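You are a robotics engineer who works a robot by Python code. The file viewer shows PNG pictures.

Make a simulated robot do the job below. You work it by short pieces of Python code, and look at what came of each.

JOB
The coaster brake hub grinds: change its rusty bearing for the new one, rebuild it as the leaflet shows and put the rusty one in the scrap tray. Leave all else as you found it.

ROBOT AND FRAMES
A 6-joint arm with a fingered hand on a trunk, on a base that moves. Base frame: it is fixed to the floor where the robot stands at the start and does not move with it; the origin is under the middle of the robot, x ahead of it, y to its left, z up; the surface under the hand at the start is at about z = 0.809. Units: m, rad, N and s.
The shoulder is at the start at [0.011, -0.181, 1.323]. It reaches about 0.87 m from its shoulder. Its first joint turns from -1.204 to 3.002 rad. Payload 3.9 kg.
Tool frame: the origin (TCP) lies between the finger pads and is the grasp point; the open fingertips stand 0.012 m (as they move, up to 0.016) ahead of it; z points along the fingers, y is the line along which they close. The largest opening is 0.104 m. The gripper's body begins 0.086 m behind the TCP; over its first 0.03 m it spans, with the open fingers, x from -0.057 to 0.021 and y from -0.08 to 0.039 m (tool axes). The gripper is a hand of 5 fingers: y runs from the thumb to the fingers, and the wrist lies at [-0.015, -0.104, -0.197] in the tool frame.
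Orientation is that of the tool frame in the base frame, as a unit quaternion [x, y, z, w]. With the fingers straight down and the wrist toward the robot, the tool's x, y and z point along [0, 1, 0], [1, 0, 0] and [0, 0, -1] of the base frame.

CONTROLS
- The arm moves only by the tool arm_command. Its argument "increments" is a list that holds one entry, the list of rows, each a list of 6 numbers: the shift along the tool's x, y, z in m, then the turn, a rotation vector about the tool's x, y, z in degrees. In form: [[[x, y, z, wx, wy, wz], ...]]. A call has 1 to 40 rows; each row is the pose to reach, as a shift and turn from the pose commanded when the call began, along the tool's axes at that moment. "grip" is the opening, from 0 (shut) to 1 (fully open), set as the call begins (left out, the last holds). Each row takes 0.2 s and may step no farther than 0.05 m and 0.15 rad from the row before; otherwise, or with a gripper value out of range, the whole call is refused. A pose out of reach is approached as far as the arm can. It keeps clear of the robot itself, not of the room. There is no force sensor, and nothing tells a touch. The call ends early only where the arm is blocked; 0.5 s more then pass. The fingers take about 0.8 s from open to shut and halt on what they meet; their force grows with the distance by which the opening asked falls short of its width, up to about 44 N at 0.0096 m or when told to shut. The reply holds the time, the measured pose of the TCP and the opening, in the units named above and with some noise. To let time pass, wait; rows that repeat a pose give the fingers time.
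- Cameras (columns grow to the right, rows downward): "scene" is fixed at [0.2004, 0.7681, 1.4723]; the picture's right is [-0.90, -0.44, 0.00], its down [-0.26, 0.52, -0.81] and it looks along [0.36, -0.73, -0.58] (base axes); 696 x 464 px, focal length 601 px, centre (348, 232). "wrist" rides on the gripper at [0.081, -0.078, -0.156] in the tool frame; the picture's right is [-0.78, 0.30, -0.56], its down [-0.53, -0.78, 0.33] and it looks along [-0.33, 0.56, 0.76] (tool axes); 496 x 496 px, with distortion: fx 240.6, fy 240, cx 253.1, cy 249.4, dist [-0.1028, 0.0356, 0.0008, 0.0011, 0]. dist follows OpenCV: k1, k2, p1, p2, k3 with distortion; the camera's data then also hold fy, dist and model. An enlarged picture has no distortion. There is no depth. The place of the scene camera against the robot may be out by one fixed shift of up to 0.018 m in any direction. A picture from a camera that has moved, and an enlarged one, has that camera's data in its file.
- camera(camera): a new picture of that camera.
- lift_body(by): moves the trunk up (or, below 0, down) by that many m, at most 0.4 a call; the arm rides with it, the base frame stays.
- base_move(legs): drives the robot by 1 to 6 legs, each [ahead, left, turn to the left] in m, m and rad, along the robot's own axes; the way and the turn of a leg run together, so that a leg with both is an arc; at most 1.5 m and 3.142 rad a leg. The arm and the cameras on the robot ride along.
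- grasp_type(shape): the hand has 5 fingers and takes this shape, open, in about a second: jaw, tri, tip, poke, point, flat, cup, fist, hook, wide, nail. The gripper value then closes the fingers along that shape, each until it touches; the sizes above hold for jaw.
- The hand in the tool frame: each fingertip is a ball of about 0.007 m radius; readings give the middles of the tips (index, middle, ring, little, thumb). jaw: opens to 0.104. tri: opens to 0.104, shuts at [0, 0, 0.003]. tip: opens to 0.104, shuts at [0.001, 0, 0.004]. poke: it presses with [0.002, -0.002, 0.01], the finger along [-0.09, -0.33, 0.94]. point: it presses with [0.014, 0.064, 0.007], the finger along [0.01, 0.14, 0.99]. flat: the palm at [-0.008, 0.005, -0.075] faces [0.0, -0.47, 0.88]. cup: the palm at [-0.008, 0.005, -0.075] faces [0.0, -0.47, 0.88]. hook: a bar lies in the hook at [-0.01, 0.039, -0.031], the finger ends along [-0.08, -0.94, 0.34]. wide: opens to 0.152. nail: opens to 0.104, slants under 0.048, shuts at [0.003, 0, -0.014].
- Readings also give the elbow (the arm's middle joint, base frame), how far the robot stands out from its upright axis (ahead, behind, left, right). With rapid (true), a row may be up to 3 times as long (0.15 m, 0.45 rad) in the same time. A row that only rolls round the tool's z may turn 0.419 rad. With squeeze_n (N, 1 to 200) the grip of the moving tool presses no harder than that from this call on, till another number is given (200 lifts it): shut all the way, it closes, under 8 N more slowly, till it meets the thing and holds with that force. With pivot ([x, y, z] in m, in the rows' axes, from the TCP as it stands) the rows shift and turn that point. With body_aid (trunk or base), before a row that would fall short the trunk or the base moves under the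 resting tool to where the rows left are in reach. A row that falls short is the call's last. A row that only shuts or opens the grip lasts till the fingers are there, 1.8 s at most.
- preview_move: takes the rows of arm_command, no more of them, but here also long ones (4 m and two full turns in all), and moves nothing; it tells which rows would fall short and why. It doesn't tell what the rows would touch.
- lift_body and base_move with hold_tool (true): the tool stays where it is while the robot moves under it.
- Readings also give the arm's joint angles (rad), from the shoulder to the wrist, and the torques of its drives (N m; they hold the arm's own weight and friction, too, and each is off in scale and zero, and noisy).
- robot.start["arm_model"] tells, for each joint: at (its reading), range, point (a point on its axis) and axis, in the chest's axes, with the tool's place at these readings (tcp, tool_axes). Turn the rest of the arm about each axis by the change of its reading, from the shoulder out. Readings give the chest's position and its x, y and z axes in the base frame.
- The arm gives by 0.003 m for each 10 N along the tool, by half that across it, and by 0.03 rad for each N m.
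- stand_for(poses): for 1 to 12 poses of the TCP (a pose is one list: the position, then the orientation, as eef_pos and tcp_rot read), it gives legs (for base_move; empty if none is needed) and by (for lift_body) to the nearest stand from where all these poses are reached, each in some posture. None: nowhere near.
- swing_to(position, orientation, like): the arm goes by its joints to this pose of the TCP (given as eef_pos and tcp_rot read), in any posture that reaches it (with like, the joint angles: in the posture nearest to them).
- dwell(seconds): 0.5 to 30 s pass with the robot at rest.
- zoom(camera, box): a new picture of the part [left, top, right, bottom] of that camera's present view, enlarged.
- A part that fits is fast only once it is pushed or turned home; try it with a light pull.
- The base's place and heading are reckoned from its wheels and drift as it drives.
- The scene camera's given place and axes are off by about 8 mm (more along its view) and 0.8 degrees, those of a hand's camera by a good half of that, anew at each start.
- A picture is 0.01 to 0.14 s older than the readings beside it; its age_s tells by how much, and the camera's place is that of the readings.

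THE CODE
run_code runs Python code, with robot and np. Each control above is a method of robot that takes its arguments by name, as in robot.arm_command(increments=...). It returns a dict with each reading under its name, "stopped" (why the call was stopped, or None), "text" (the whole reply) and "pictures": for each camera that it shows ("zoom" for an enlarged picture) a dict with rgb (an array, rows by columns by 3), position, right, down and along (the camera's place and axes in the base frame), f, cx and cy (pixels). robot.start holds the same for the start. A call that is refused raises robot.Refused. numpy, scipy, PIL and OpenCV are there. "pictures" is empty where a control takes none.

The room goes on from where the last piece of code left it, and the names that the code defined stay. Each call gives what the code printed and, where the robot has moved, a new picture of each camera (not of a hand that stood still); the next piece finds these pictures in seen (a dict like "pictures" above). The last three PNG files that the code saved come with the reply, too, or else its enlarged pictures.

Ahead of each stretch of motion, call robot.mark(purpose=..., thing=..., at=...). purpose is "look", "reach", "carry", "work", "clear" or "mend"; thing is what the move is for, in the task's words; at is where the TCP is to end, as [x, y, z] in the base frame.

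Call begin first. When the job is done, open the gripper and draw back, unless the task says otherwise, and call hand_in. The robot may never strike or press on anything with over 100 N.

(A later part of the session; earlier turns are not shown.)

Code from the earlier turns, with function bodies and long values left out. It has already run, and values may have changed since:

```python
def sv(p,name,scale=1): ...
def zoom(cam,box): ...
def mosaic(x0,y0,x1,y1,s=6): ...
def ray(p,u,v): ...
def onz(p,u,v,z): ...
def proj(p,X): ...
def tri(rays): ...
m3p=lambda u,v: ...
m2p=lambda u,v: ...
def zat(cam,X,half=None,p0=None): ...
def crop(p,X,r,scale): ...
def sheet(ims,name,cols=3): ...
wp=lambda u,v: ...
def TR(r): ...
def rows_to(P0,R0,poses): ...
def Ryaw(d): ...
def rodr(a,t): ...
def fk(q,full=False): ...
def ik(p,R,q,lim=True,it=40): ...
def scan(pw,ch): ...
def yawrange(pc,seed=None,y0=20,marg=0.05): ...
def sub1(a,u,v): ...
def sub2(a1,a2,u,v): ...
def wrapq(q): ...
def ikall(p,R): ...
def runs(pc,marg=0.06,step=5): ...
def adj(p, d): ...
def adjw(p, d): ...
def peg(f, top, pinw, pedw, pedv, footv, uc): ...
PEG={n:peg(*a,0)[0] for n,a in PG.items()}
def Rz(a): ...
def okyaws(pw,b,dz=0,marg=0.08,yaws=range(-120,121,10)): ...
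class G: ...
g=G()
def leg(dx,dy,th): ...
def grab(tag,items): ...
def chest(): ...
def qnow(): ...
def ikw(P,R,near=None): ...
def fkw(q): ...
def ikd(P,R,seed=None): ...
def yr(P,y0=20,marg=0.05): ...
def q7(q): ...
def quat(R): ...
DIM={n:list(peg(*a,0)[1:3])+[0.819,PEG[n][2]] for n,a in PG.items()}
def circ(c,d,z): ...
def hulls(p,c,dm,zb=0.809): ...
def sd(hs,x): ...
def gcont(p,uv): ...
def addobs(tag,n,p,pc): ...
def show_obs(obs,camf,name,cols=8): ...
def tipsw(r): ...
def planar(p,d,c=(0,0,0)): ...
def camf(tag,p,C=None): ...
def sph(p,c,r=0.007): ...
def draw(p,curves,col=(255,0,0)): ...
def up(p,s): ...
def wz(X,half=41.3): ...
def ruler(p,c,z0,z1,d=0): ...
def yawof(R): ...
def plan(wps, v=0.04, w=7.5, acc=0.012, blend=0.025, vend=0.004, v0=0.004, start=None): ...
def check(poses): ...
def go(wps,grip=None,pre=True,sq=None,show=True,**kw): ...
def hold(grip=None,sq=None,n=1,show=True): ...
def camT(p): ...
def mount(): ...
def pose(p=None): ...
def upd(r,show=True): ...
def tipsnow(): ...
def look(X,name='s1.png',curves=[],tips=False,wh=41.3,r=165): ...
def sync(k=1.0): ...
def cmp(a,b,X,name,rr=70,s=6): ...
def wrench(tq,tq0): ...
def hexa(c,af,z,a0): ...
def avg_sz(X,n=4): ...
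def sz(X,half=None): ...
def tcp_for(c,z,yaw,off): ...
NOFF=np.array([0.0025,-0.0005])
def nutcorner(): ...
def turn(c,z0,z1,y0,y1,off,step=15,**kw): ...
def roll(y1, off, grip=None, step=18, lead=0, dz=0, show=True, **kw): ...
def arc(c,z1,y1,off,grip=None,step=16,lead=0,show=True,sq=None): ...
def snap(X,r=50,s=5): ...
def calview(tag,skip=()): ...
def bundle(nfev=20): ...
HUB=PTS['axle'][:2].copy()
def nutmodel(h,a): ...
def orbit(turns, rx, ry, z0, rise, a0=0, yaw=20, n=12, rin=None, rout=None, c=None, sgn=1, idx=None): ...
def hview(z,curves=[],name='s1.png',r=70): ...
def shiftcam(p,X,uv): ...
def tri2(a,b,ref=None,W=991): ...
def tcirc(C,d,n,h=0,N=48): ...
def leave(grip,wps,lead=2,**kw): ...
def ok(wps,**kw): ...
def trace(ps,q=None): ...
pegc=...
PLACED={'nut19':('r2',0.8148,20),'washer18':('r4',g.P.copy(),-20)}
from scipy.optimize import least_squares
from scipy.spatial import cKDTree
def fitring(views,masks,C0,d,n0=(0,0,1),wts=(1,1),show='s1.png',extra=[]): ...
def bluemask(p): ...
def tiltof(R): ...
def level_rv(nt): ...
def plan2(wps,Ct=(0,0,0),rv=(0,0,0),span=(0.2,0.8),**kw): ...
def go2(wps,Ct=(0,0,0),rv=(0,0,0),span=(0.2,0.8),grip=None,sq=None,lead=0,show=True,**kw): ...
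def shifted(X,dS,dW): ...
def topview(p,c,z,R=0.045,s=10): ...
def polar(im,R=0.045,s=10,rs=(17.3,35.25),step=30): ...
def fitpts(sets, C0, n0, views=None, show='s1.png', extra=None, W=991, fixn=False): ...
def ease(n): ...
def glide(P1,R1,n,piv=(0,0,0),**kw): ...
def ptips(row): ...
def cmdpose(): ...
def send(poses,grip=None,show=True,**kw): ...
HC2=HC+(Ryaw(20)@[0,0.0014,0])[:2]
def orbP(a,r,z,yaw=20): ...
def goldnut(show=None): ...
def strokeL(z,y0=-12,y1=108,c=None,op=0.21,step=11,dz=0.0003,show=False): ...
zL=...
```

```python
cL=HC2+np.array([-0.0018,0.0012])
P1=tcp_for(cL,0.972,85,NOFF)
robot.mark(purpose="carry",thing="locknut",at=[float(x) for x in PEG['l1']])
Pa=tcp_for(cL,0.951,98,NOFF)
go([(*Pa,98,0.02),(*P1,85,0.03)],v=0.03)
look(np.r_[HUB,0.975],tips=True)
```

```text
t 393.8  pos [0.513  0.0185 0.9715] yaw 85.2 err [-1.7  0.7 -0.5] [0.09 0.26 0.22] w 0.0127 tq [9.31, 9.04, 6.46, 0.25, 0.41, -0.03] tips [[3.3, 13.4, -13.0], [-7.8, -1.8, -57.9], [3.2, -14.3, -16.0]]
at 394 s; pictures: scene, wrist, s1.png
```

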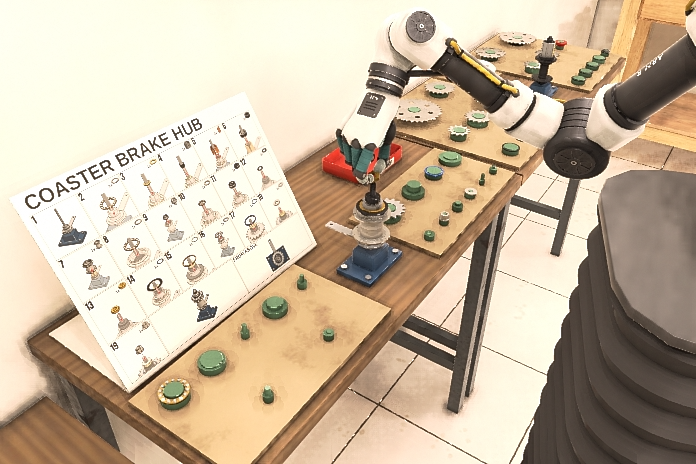

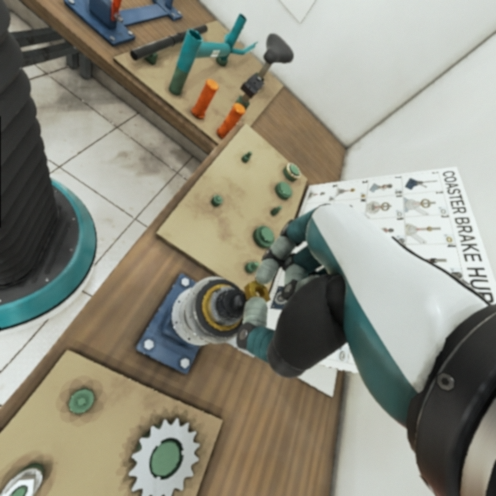

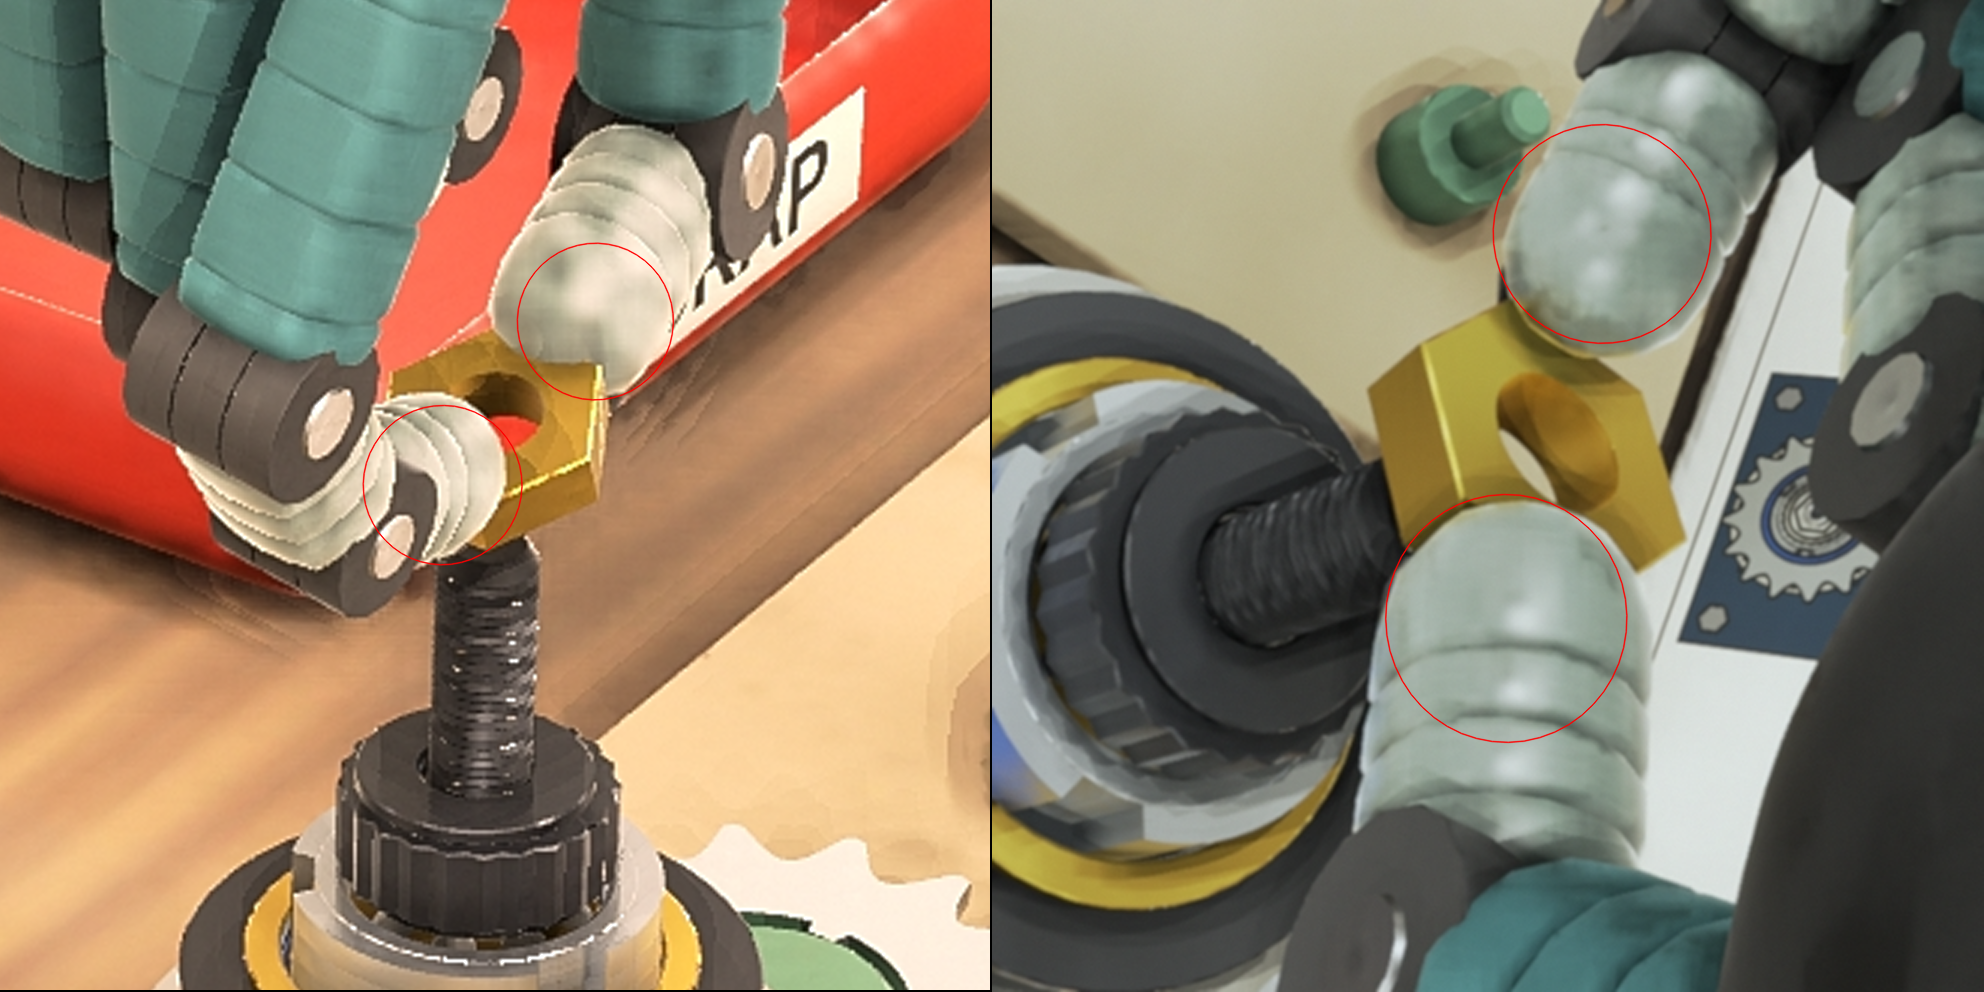

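```python
from scipy.spatial.transform import Rotation as Rot
def hexpts(af,h):
    r=af/np.sqrt(3);a=np.radians(np.arange(6)*60.)
    # tool-like frame, z down; index k: angle from +x toward +y ; top first
    return np.r_[np.c_[r*np.cos(a),r*np.sin(a),np.full(6,-h/2)],np.c_[r*np.cos(a),r*np.sin(a),np.full(6,h/2)]]
def fithex(obs,af=0.019,h=0.006,C0=(0.003,0,-0.01),show='s1.png',free=False):
    def mdl(x):
        M=hexpts(af+(x[6]*1e-3 if free else 0),h+(x[7]*1e-3 if free else 0))
        Rm=Rot.from_rotvec(x[3:6]*0.02).as_matrix();C=np.array(C0)+x[:3]*1e-3
        return M@Rm.T+C,C,Rm
    def res(x):
        T,C,Rm=mdl(x);Wd=g.mP+T@g.mR.T;o=[]
        for vi,k,q in obs:
            X=Wd[k]+(x[8:11]*1e-3 if vi==0 else 0)
            o+=list(proj(g.views[vi],X[None])[0]+[991*vi,0]-q)
        return np.r_[o,x[8:11]*1.5,x[6:8]*0.01]
    s=least_squares(res,np.zeros(11),loss='soft_l1',f_scale=4)
    T,C,Rm=mdl(s.x);Wd=g.mP+T@g.mR.T
    cs=lambda Wd:[Wd[[0,1,2,3,4,5,0]],Wd[[6,7,8,9,10,11,6]]]
    if show:sheet([draw(g.views[0],cs(Wd+s.x[8:11]*1e-3),(0,255,255)),draw(g.views[1],cs(Wd),(0,255,255))],show)
    print('rms px',np.sqrt((s.fun[:2*len(obs)]**2).mean()).round(1),'C tool mm',(C*1e3).round(1),'rv deg',np.degrees(s.x[3:6]*0.02).round(1),'scene shift',s.x[8:11].round(1),'dims',s.x[6:8].round(1))
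    return C,Rm
obs=[(0,5,(600,365)),(0,4,(495,330)),(0,3,(392,372)),(0,0,(585,460)),(0,6,(595,497)),(0,7,(487,548)),
     (1,0,(1422,345)),(1,5,(1467,497)),(1,2,(1637,393)),(1,3,(1685,540)),(1,6,(1368,392)),(1,11,(1407,548))]
Cn,Rn=fithex(obs,free=True)
```

```text
rms px 2.0 C tool mm [ 1.3 -1.8 -9.4] rv deg [21.7 -0.8  6.8] scene shift [1.2 0.3 0.2] dims [-0.4 -0.5]
at 394 s; pictures: s1.png
```

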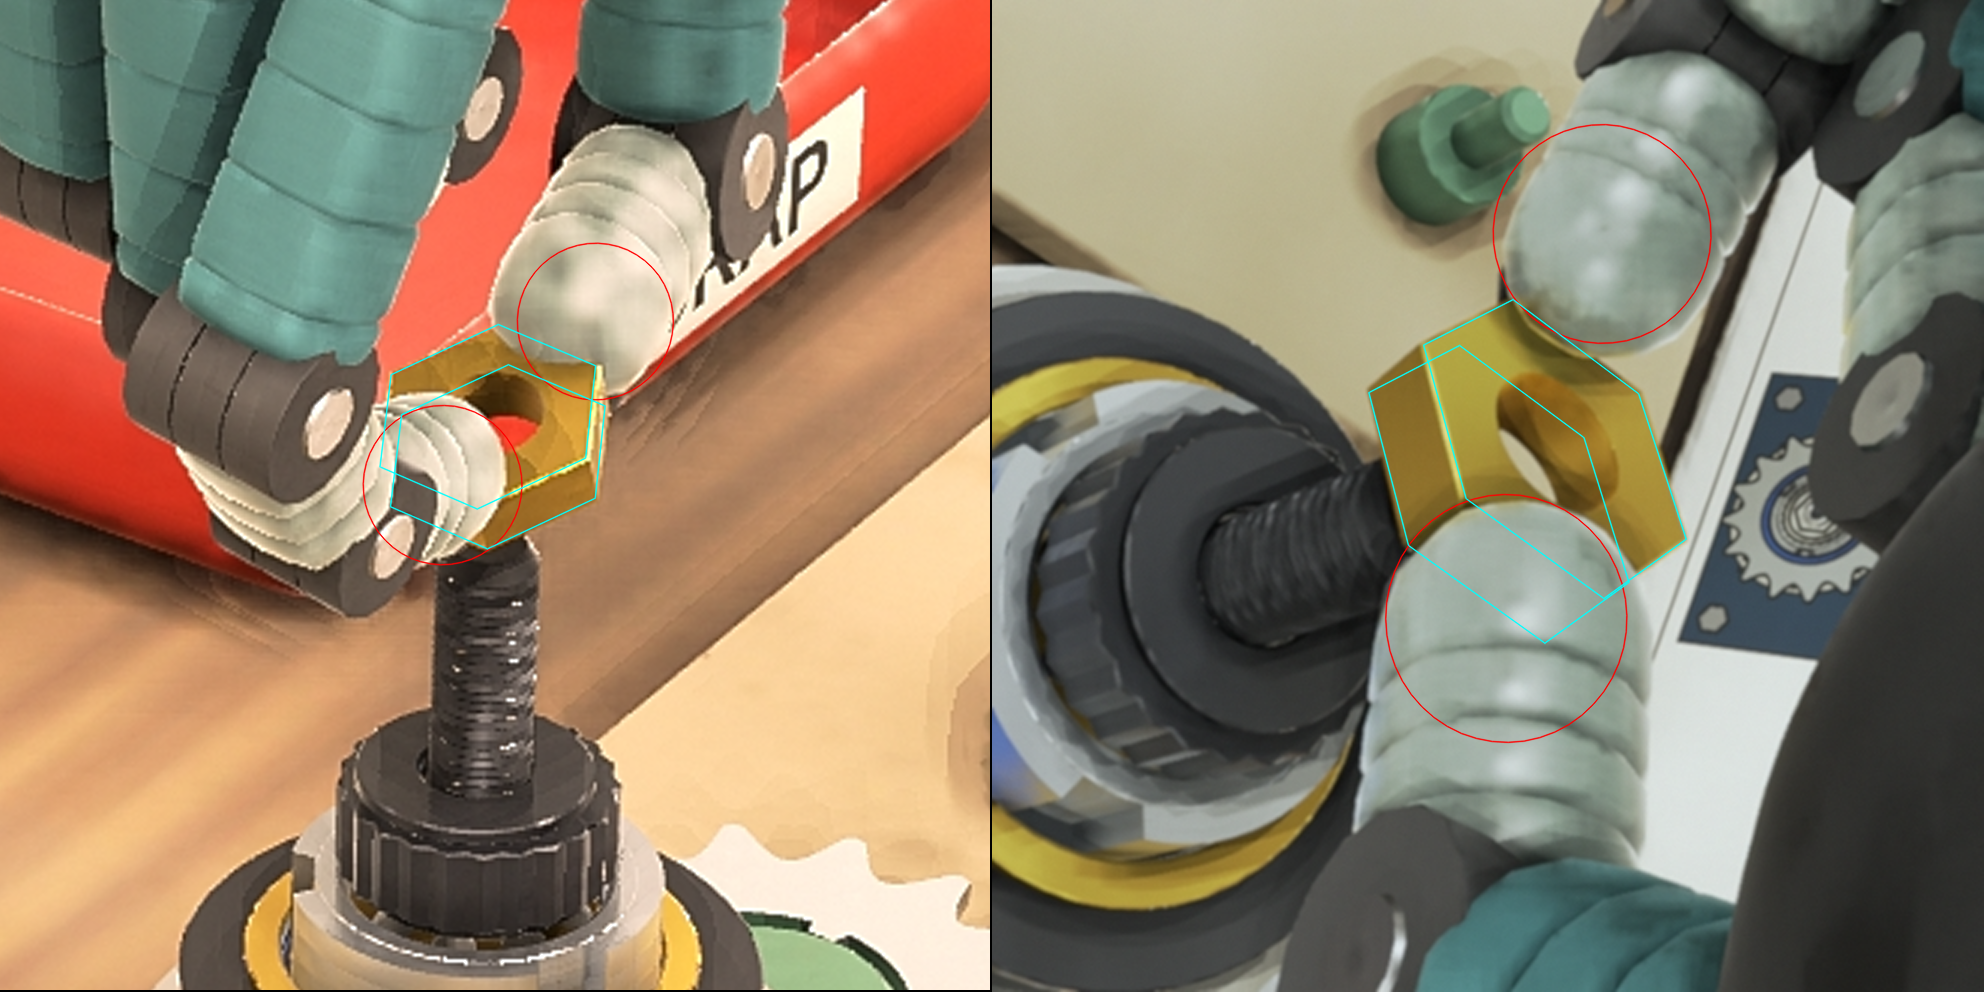

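```python
nt=Rn@np.array([0,0,-1.]);rvL=level_rv(nt)*0.55;print(np.degrees(rvL))
pg=PEG['l1']
wps=[(0.505,0.07,0.985,75),(pg[0]+0.002,pg[1]-0.01,0.885,60),(pg[0],pg[1],0.8345,60,0.02)]
ps=plan2(wps,Cn,rvL,(0.2,0.7),v=0.035);print(len(ps),check(ps))
go2(wps,Cn,rvL,(0.2,0.7),v=0.035)
look(np.r_[pg[:2],0.828],curves=pegc('l1'),tips=False)
```

```text
[-11.9164  -0.2538  -0.    ]
11 row 8, 9, 10, 11 (row 8: the arm would meet the robot's body; short by 0.015 m and 0.017 rad; another posture of the arm reaches the last pose; with body_aid the robot looks for a place from which the rows are in reach)
PREVIEW row 8, 9, 10, 11 (row 8: the arm would meet the robot's body; short by 0.015 m and 0.017 rad; another posture of the arm reaches the last pose; with body_aid the robot looks for a place from which the rows are in reach) (np.float64(4.144117875188127e-05), np.float64(0.14743122875441028), np.float64(1.189109279153318))
Traceback (most recent call last):
  File "code155", line 5, in <module>
    go2(wps,Cn,rvL,(0.2,0.7),v=0.035)
    ~~~^^^^^^^^^^^^^^^^^^^^^^^^^^^^^^
  File "code115", line 15, in go2
    if c and 'row' in str(c)[:6]:print('PREVIEW',c,trace(ps)[:3]);raise RuntimeError('short')
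                                                                  ^^^^^^^^^^^^^^^^^^^^^^^^^^^
RuntimeError: short
at 394 s; pictures: scene, wrist
```

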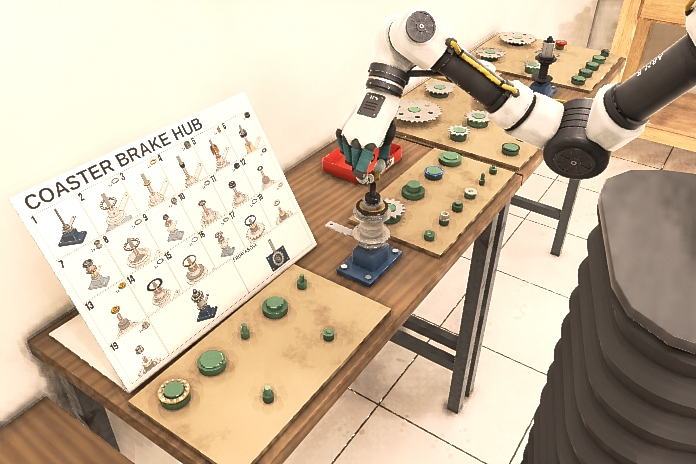

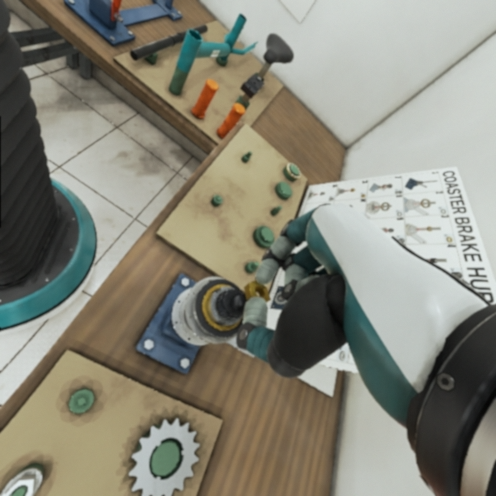

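```python
for yaw in (60,65,70,75,80):
    for k in (0,0.25,0.55):
        wps=[(0.512,0.08,0.985,80),(pg[0]+0.006,pg[1]-0.005,0.885,yaw),(pg[0],pg[1],0.8225,yaw,0.02)]
        ps=plan2(wps,Cn,level_rv(nt)*k,(0.4,0.8),v=0.035);c=check(ps)
        P,R=ps[-1];wr=P+R@np.array([-0.015,-0.104,-0.197])
        print(yaw,k,str(c)[:80],np.round(wr,3))
```

```text
60 0 row 7, 8, 9, 10, 11, 12 (row 7: the arm would meet the robot's body; short by 0. [0.452 0.121 1.01 ]
60 0.25 row 7, 8, 9, 10, 11, 12 (row 7: the arm would meet the robot's body; short by 0. [0.443 0.106 1.   ]
60 0.55 row 7, 8, 9, 10, 11, 12 (row 7: the arm would meet the robot's body; short by 0. [0.433 0.09  0.985]
65 0 row 7, 8, 9, 10, 11, 12 (row 7: the arm would meet the robot's body; short by 0. [0.461 0.118 1.01 ]
65 0.25 row 7, 8, 9, 10, 11, 12 (row 7: the arm would meet the robot's body; short by 0. [0.453 0.103 1.   ]
65 0.55 row 8, 9, 10, 11, 12 (row 8: the arm would meet the robot's body; short by 0.02  [0.445 0.085 0.985]
70 0 row 7, 8, 9, 10, 11, 12 (row 7: the arm would meet the robot's body; short by 0. [0.47  0.116 1.01 ]
70 0.25 row 8, 9, 10, 11, 12 (row 8: the arm would meet the robot's body; short by 0.027 [0.463 0.1   1.   ]
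70 0.55 None [0.456 0.082 0.985]
75 0 row 8, 9, 10, 11, 12 (row 8: the arm would meet the robot's body; short by 0.028 [0.479 0.115 1.01 ]
75 0.25 row 8, 9, 10, 11, 12 (row 8: the arm would meet the robot's body; short by 0.016 [0.474 0.098 1.   ]
75 0.55 None [0.468 0.08  0.985]
80 0 row 8, 9, 10, 11, 12 (row 8: the arm would meet the robot's body; short by 0.02  [0.488 0.114 1.01 ]
80 0.25 row 8, 9, 10, 11, 12 (row 8: the arm would meet the robot's body; short by 0.004 [0.484 0.097 1.   ]
80 0.55 None [0.48  0.078 0.985]
at 394 s; pictures: scene, wrist
```

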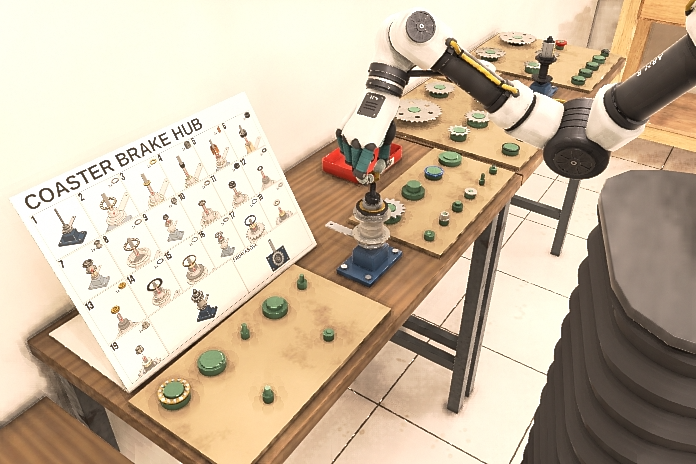

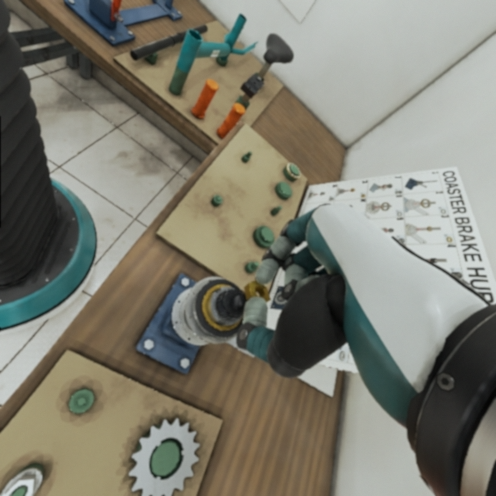

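```python
def reach(name,yaws,z=0.814,via=None):
    p=PEG[name];o=[]
    for y in yaws:
        wps=(via or [])+[(p[0],p[1],0.87,y),(p[0],p[1],z,y)]
        try:
            ps=plan(wps,v=0.06,w=12);c=check(ps);t=trace(ps)
            o.append((y,'ok' if not c else str(c)[str(c).find(':')+1:][:28],round(float(t[1]),2),round(float(t[2]),2)))
        except Exception as e:o.append((y,str(e)[:30]))
    print(name,o)
reach('r1',(-10,0,10,20,40,60),via=[(0.49,-0.05,0.975,30)])
reach('L1',(20,30,40,50,60,70),via=[(0.55,0.08,0.975,60)])
reach('L3',(30,45,60,70),via=[(0.55,0.08,0.975,60)])
reach('l1',(30,40,50,90,100),via=[(0.52,0.12,0.975,60)])
reach('r5',(-40,-30,-20,-10,0,10),via=[(0.497,-0.055,0.978,10),(0.455,-0.20,0.885,-12)])
reach('r6',(-50,-40,-30,-20,-10,0),via=[(0.497,-0.055,0.978,10),(0.455,-0.20,0.885,-12)])
```

```text
r1 [(-10, 'ok', 0.21, 1.04), (0, 'ok', 0.22, 0.98), (10, 'ok', 0.23, 0.94), (20, 'ok', 0.23, 0.91), (40, 'ok', 0.22, 0.92), (60, 'ok', 0.28, 1.03)]
L1 [(20, 'ok', 0.21, 1.0), (30, 'ok', 0.23, 1.05), (40, 'ok', 0.22, 1.11), (50, 'ok', 0.2, 1.17), (60, 'ok', 0.17, 1.24), (70, 'ok', 0.19, 1.31)]
L3 [(30, ' the arm would meet the robo', 0.28, 0.84), (45, ' the arm would meet the robo', 0.24, 0.92), (60, 'ok', 0.21, 1.01), (70, 'ok', 0.23, 1.05)]
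l1 [(30, ' the arm would meet the robo', 0.31, 1.04), (40, ' the arm would meet the robo', 0.29, 1.12), (50, ' the arm would meet the robo', 0.26, 1.21), (90, ' the arm would meet the robo', 0.24, 1.54), (100, 'ok', 0.22, 1.61)]
r5 [(-40, " the arm can't take that pos", 0.62, 0.62), (-30, " the arm can't take that pos", 0.71, 0.5), (-20, " the arm can't take that pos", 0.77, 0.38), (-10, " the arm can't take that pos", 1.08, 0.16), (0, " the arm can't take that pos", 0.64, -0.19), (10, " the arm can't take that pos", 0.65, -0.31)]
r6 [(-50, " the arm can't take that pos", 0.63, 0.56), (-40, " the arm can't take that pos", 0.72, 0.49), (-30, " the arm can't take that pos", 0.78, 0.33), (-20, " the arm can't take that pos", 1.11, 0.11), (-10, " the arm can't take that pos", 0.54, -0.16), (0, " the arm can't take that pos", 0.69, -0.28)]
at 394 s; pictures: scene, wrist
```

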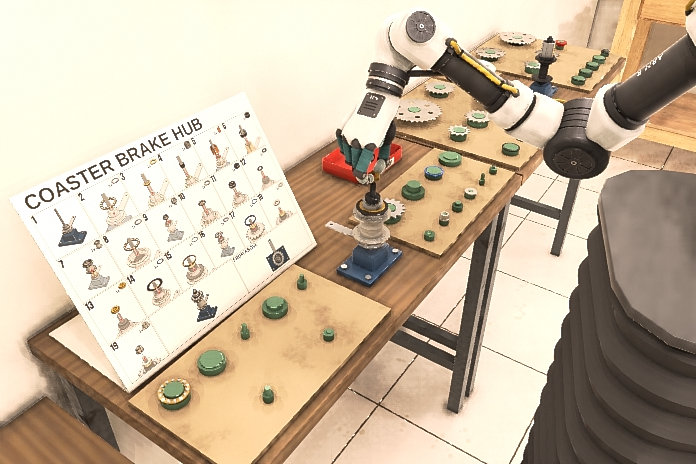

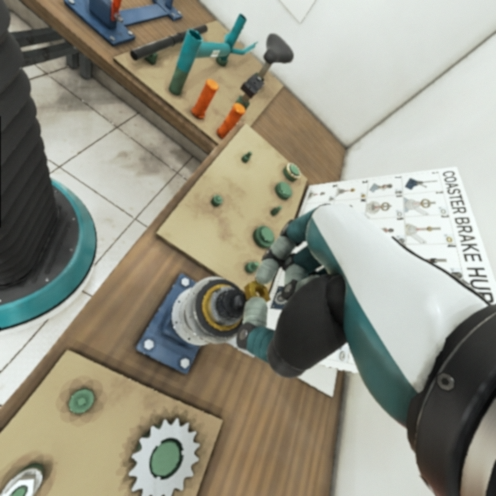

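```python
pg=PEG['r1']
robot.mark(purpose="carry",thing="locknut",at=[float(pg[0]),float(pg[1]),0.814])
wps=[(0.478,-0.045,0.985,50),(pg[0]+0.002,pg[1]+0.002,0.89,10),(pg[0],pg[1],0.8335,10,0.02)]
ps=plan2(wps,Cn,rvL,(0.2,0.7),v=0.035);print(len(ps),check(ps))
go2(wps,Cn,rvL,(0.2,0.7),v=0.035)
look(np.r_[pg[:2],0.828],curves=pegc('r1'),tips=False)
```

```text
15 None
t 397.8  pos [ 0.4453 -0.0941  0.8276] yaw 10.2 err [-1.  -0.6  2.9] [ 0.08 -0.15  0.15] w 0.0117 tq [1.45, 10.32, 6.93, -0.76, 1.13, -0.08] tips [[3.8, 13.1, -13.2], [-7.8, -1.8, -57.9], [2.9, -15.3, -15.3]]
at 398 s; pictures: scene, wrist, s1.png
```

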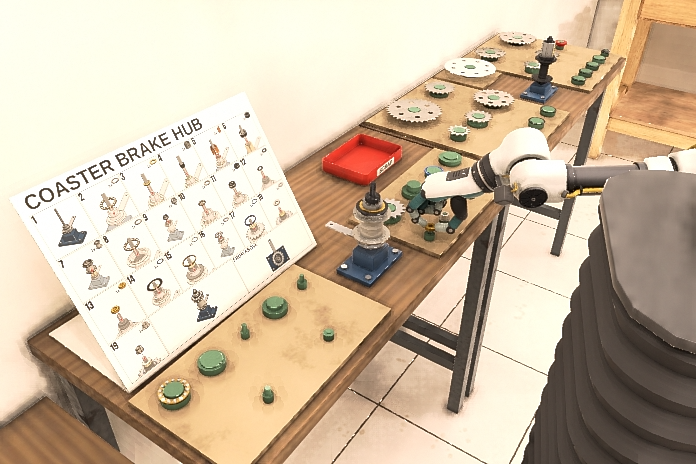

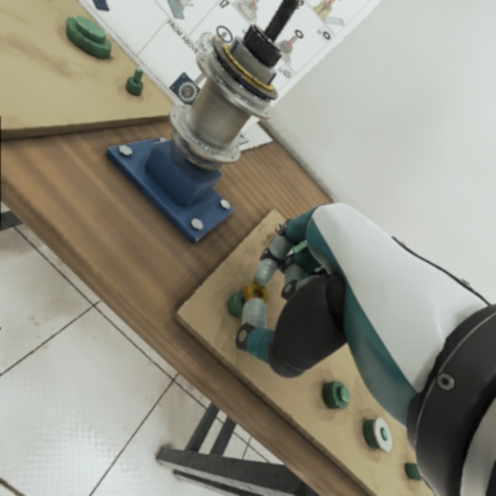

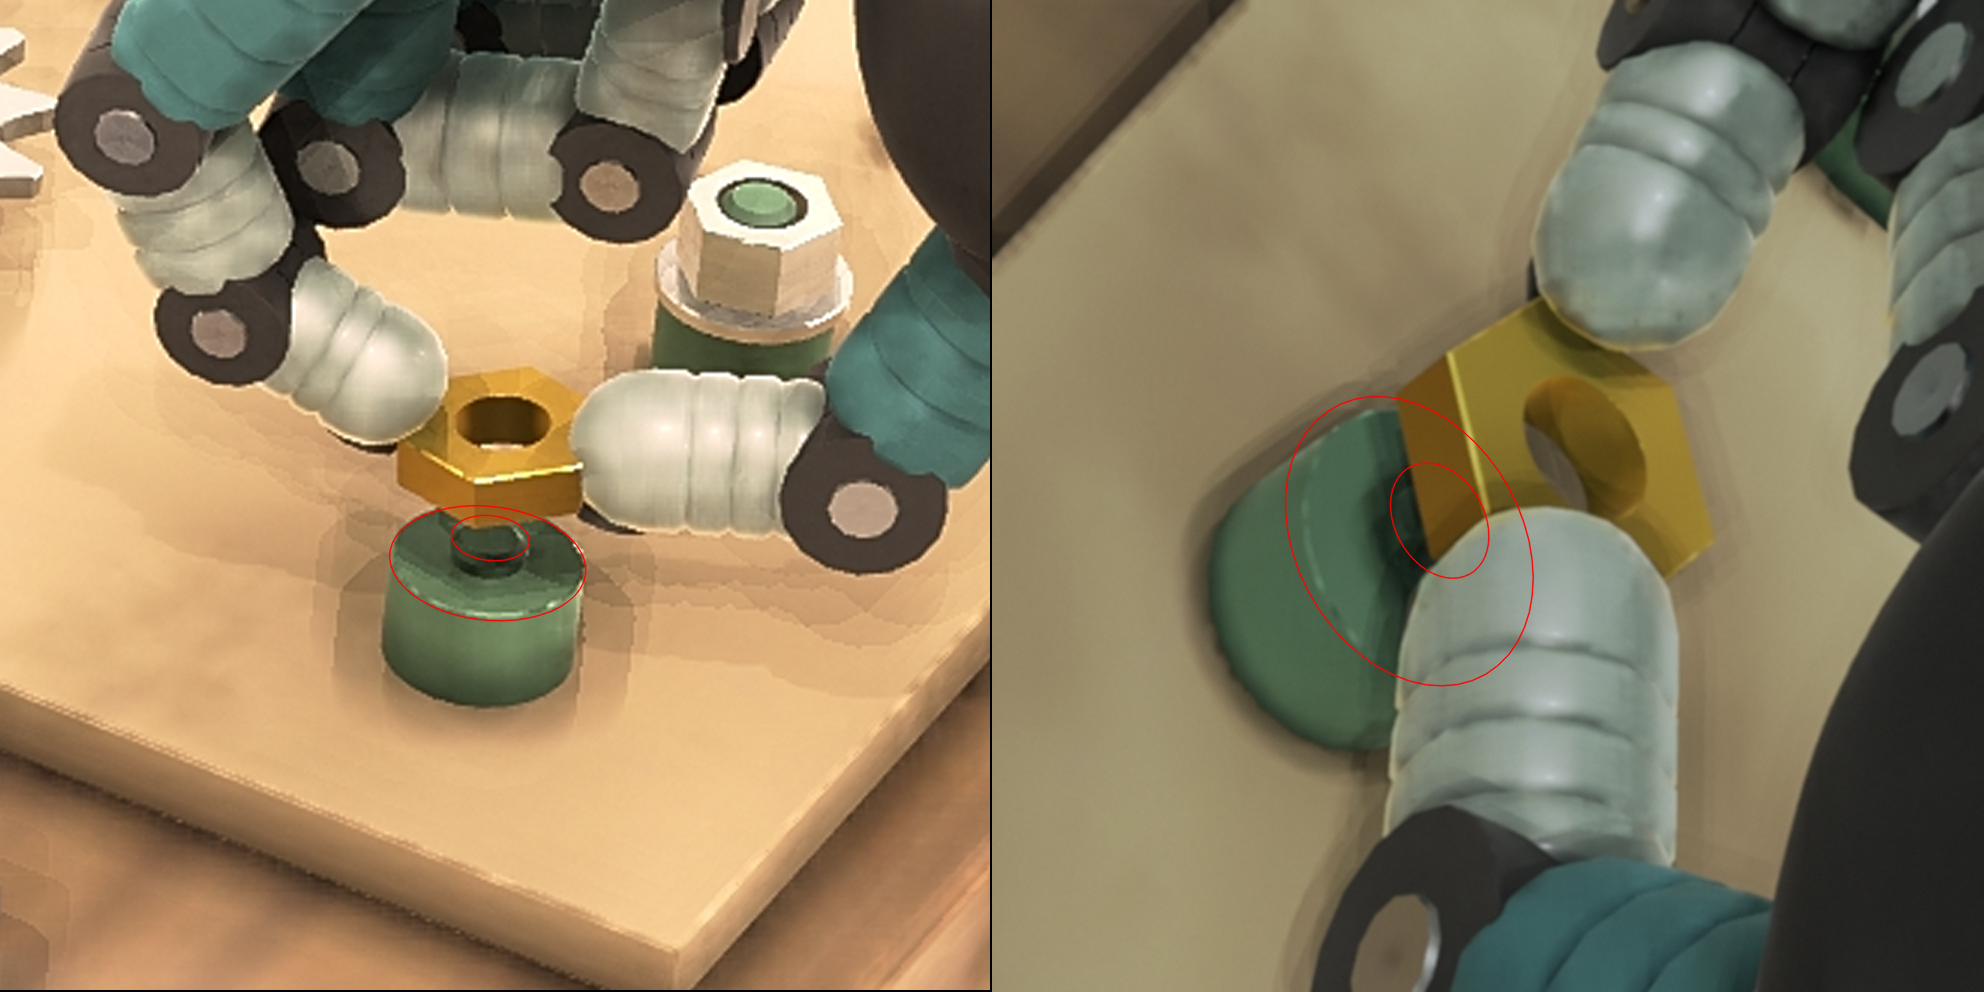

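```python
def align(vi,sets,views=None):
    # shift a view's principal point so that known curves fit clicked points; sets=(curve3d,[sheet px])
    views=views or g.views;p=views[vi]
    def res(d):
        o=[]
        for cv,q in sets:
            u=proj(p,cv)+d;u=np.concatenate([np.linspace(a,b,12) for a,b in zip(u[:-1],u[1:])])
            q=np.array(q,float)-[991*vi,0];dd,i=cKDTree(u).query(q);i=np.clip(i,3,len(u)-4);tg=u[i+3]-u[i-3];tg/=np.linalg.norm(tg,axis=1)[:,None]+1e-9
            o.append((q-u[i])[:,0]*tg[:,1]-(q-u[i])[:,1]*tg[:,0])
        return np.concatenate(o)
    s=least_squares(res,np.zeros(2),jac=lambda d:np.stack([(res(d+e)-res(d-e))/2 for e in np.eye(2)],1),loss='soft_l1',f_scale=3)
    q=dict(p);q['cx']=p['cx']+s.x[0];q['cy']=p['cy']+s.x[1];views[vi]=q
    print('view',vi,'shift px',s.x.round(1),'rms',np.sqrt((s.fun**2).mean()).round(1))
def pegbase(n):return circ(PEG[n][:2],DIM[n][1],0.8087)
align(1,[(pegc('r1')[1],[(1303,520),(1320,590),(1360,648),(1320,450),(1385,410)]),(pegbase('r1'),[(1212,580),(1250,700),(1350,750),(1235,495)])])
def fithex2(obs,af=0.0186,h=0.0055,C0=None,show='s1.png',extra=[]):
    M=hexpts(af,h);C0=g.mP+g.mR@np.array([0.002,0,-0.01]) if C0 is None else C0
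    def mdl(x):
        Rm=g.mR@Rot.from_rotvec(x[3:6]*0.02).as_matrix();C=C0+x[:3]*1e-3
        return M@Rm.T+C,C,Rm
    def res(x):
        Wd,_,_=mdl(x);return np.concatenate([proj(g.views[vi],Wd[k][None])[0]+[991*vi,0]-q for vi,k,q in obs])
    s=least_squares(res,np.zeros(6),loss='soft_l1',f_scale=4);Wd,C,Rm=mdl(s.x)
    if show:sheet([draw(v,[Wd[[0,1,2,3,4,5,0]],Wd[[6,7,8,9,10,11,6]]]+extra,(0,255,255)) for v in g.views],show)
    n=-Rm[:,2];print('rms px',np.sqrt((s.fun**2).mean()).round(1),'C',C.round(4),'n',n.round(3),'tool',((C-g.mP)@g.mR*1e3).round(1))
    return C,n
obs=[(0,0,(470,477)),(0,6,(475,528)),(0,1,(405,440)),(0,7,(398,484)),(0,11,(580,513)),(0,3,(527,367)),
     (1,0,(1450,353)),(1,6,(1397,395)),(1,5,(1490,515)),(1,11,(1433,560)),(1,2,(1663,372)),(1,3,(1715,540))]
C,n=fithex2(obs,extra=pegc('r1'));print((C-pg)*1e3)
```

```text
view 1 shift px [16.5 11.9] rms 4.2
rms px 3.9 C [ 0.4421 -0.0923  0.8344] n [0.055 0.006 0.998] tool [ 2.3 -1.4 -7.3]
[-0.3849  0.4976 11.826 ]
at 398 s; pictures: s1.png
```

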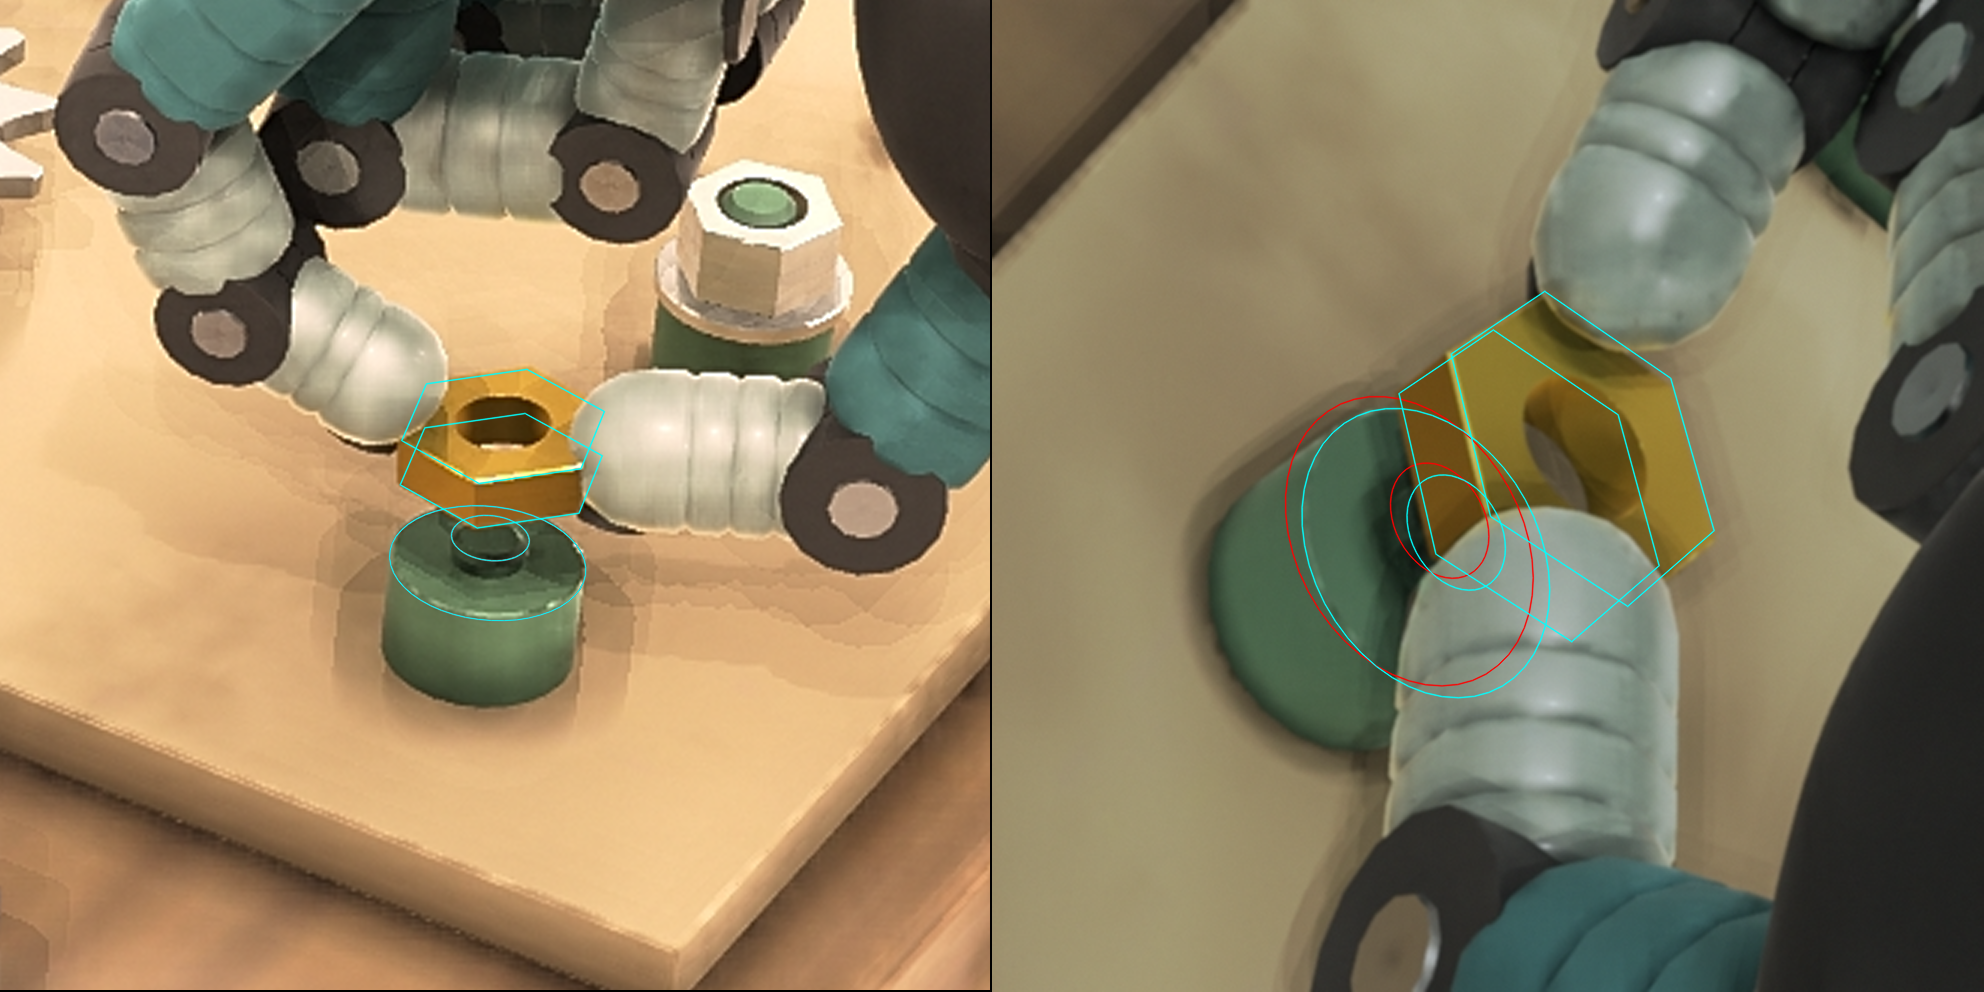

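```python
def shift(d,v=0.004,grip=None,sq=None,show=True,tail=0):
    d=np.array(d,float);n=max(1,int(np.ceil(np.linalg.norm(d)/v)));t=np.arange(1,n+1)/n;s=0.5*t+0.5*np.sin(t*np.pi/2)
    ps=[(g.P+d*a,g.R) for a in s]
    return send(ps+[ps[-1]]*tail,grip,show,**({'squeeze_n':sq} if sq else {}))
shift([0.0003,-0.0004,-0.0122],0.003)
look(np.r_[pg[:2],0.828],name='s2.png',curves=pegc('r1'))
PLACED['locknut13']=('r1',g.mP.copy(),10)
robot.mark(purpose="clear",thing="locknut",at=[float(pg[0]),float(pg[1]),0.87])
hold(0.21)
look(np.r_[pg[:2],0.828],name='s1.png',curves=pegc('r1'))
```

```text
t 398.9  pos [ 0.4473 -0.0933  0.8177] yaw 10.2 err [0.7 0.5 5.2] [ 0.06 -0.32  0.14] w 0.0122 tq [1.11, 8.69, 5.52, -0.32, 0.57, -0.03] tips [[3.8, 13.1, -13.2], [-7.8, -1.8, -57.9], [2.9, -15.3, -15.3]]
t 400.3  pos [ 0.4474 -0.0932  0.8132] yaw 10.0 err [0.8 0.6 0.7] [ 0.12 -0.23  0.03] w 0.0214 tq [1.12, 8.53, 7.13, -0.94, 1.15, -0.1] tips [[4.0, 17.9, -13.2], [-8.3, -2.9, -55.5], [2.8, -20.5, -13.7]]
at 400 s; pictures: scene, wrist, s2.png, s1.png
```

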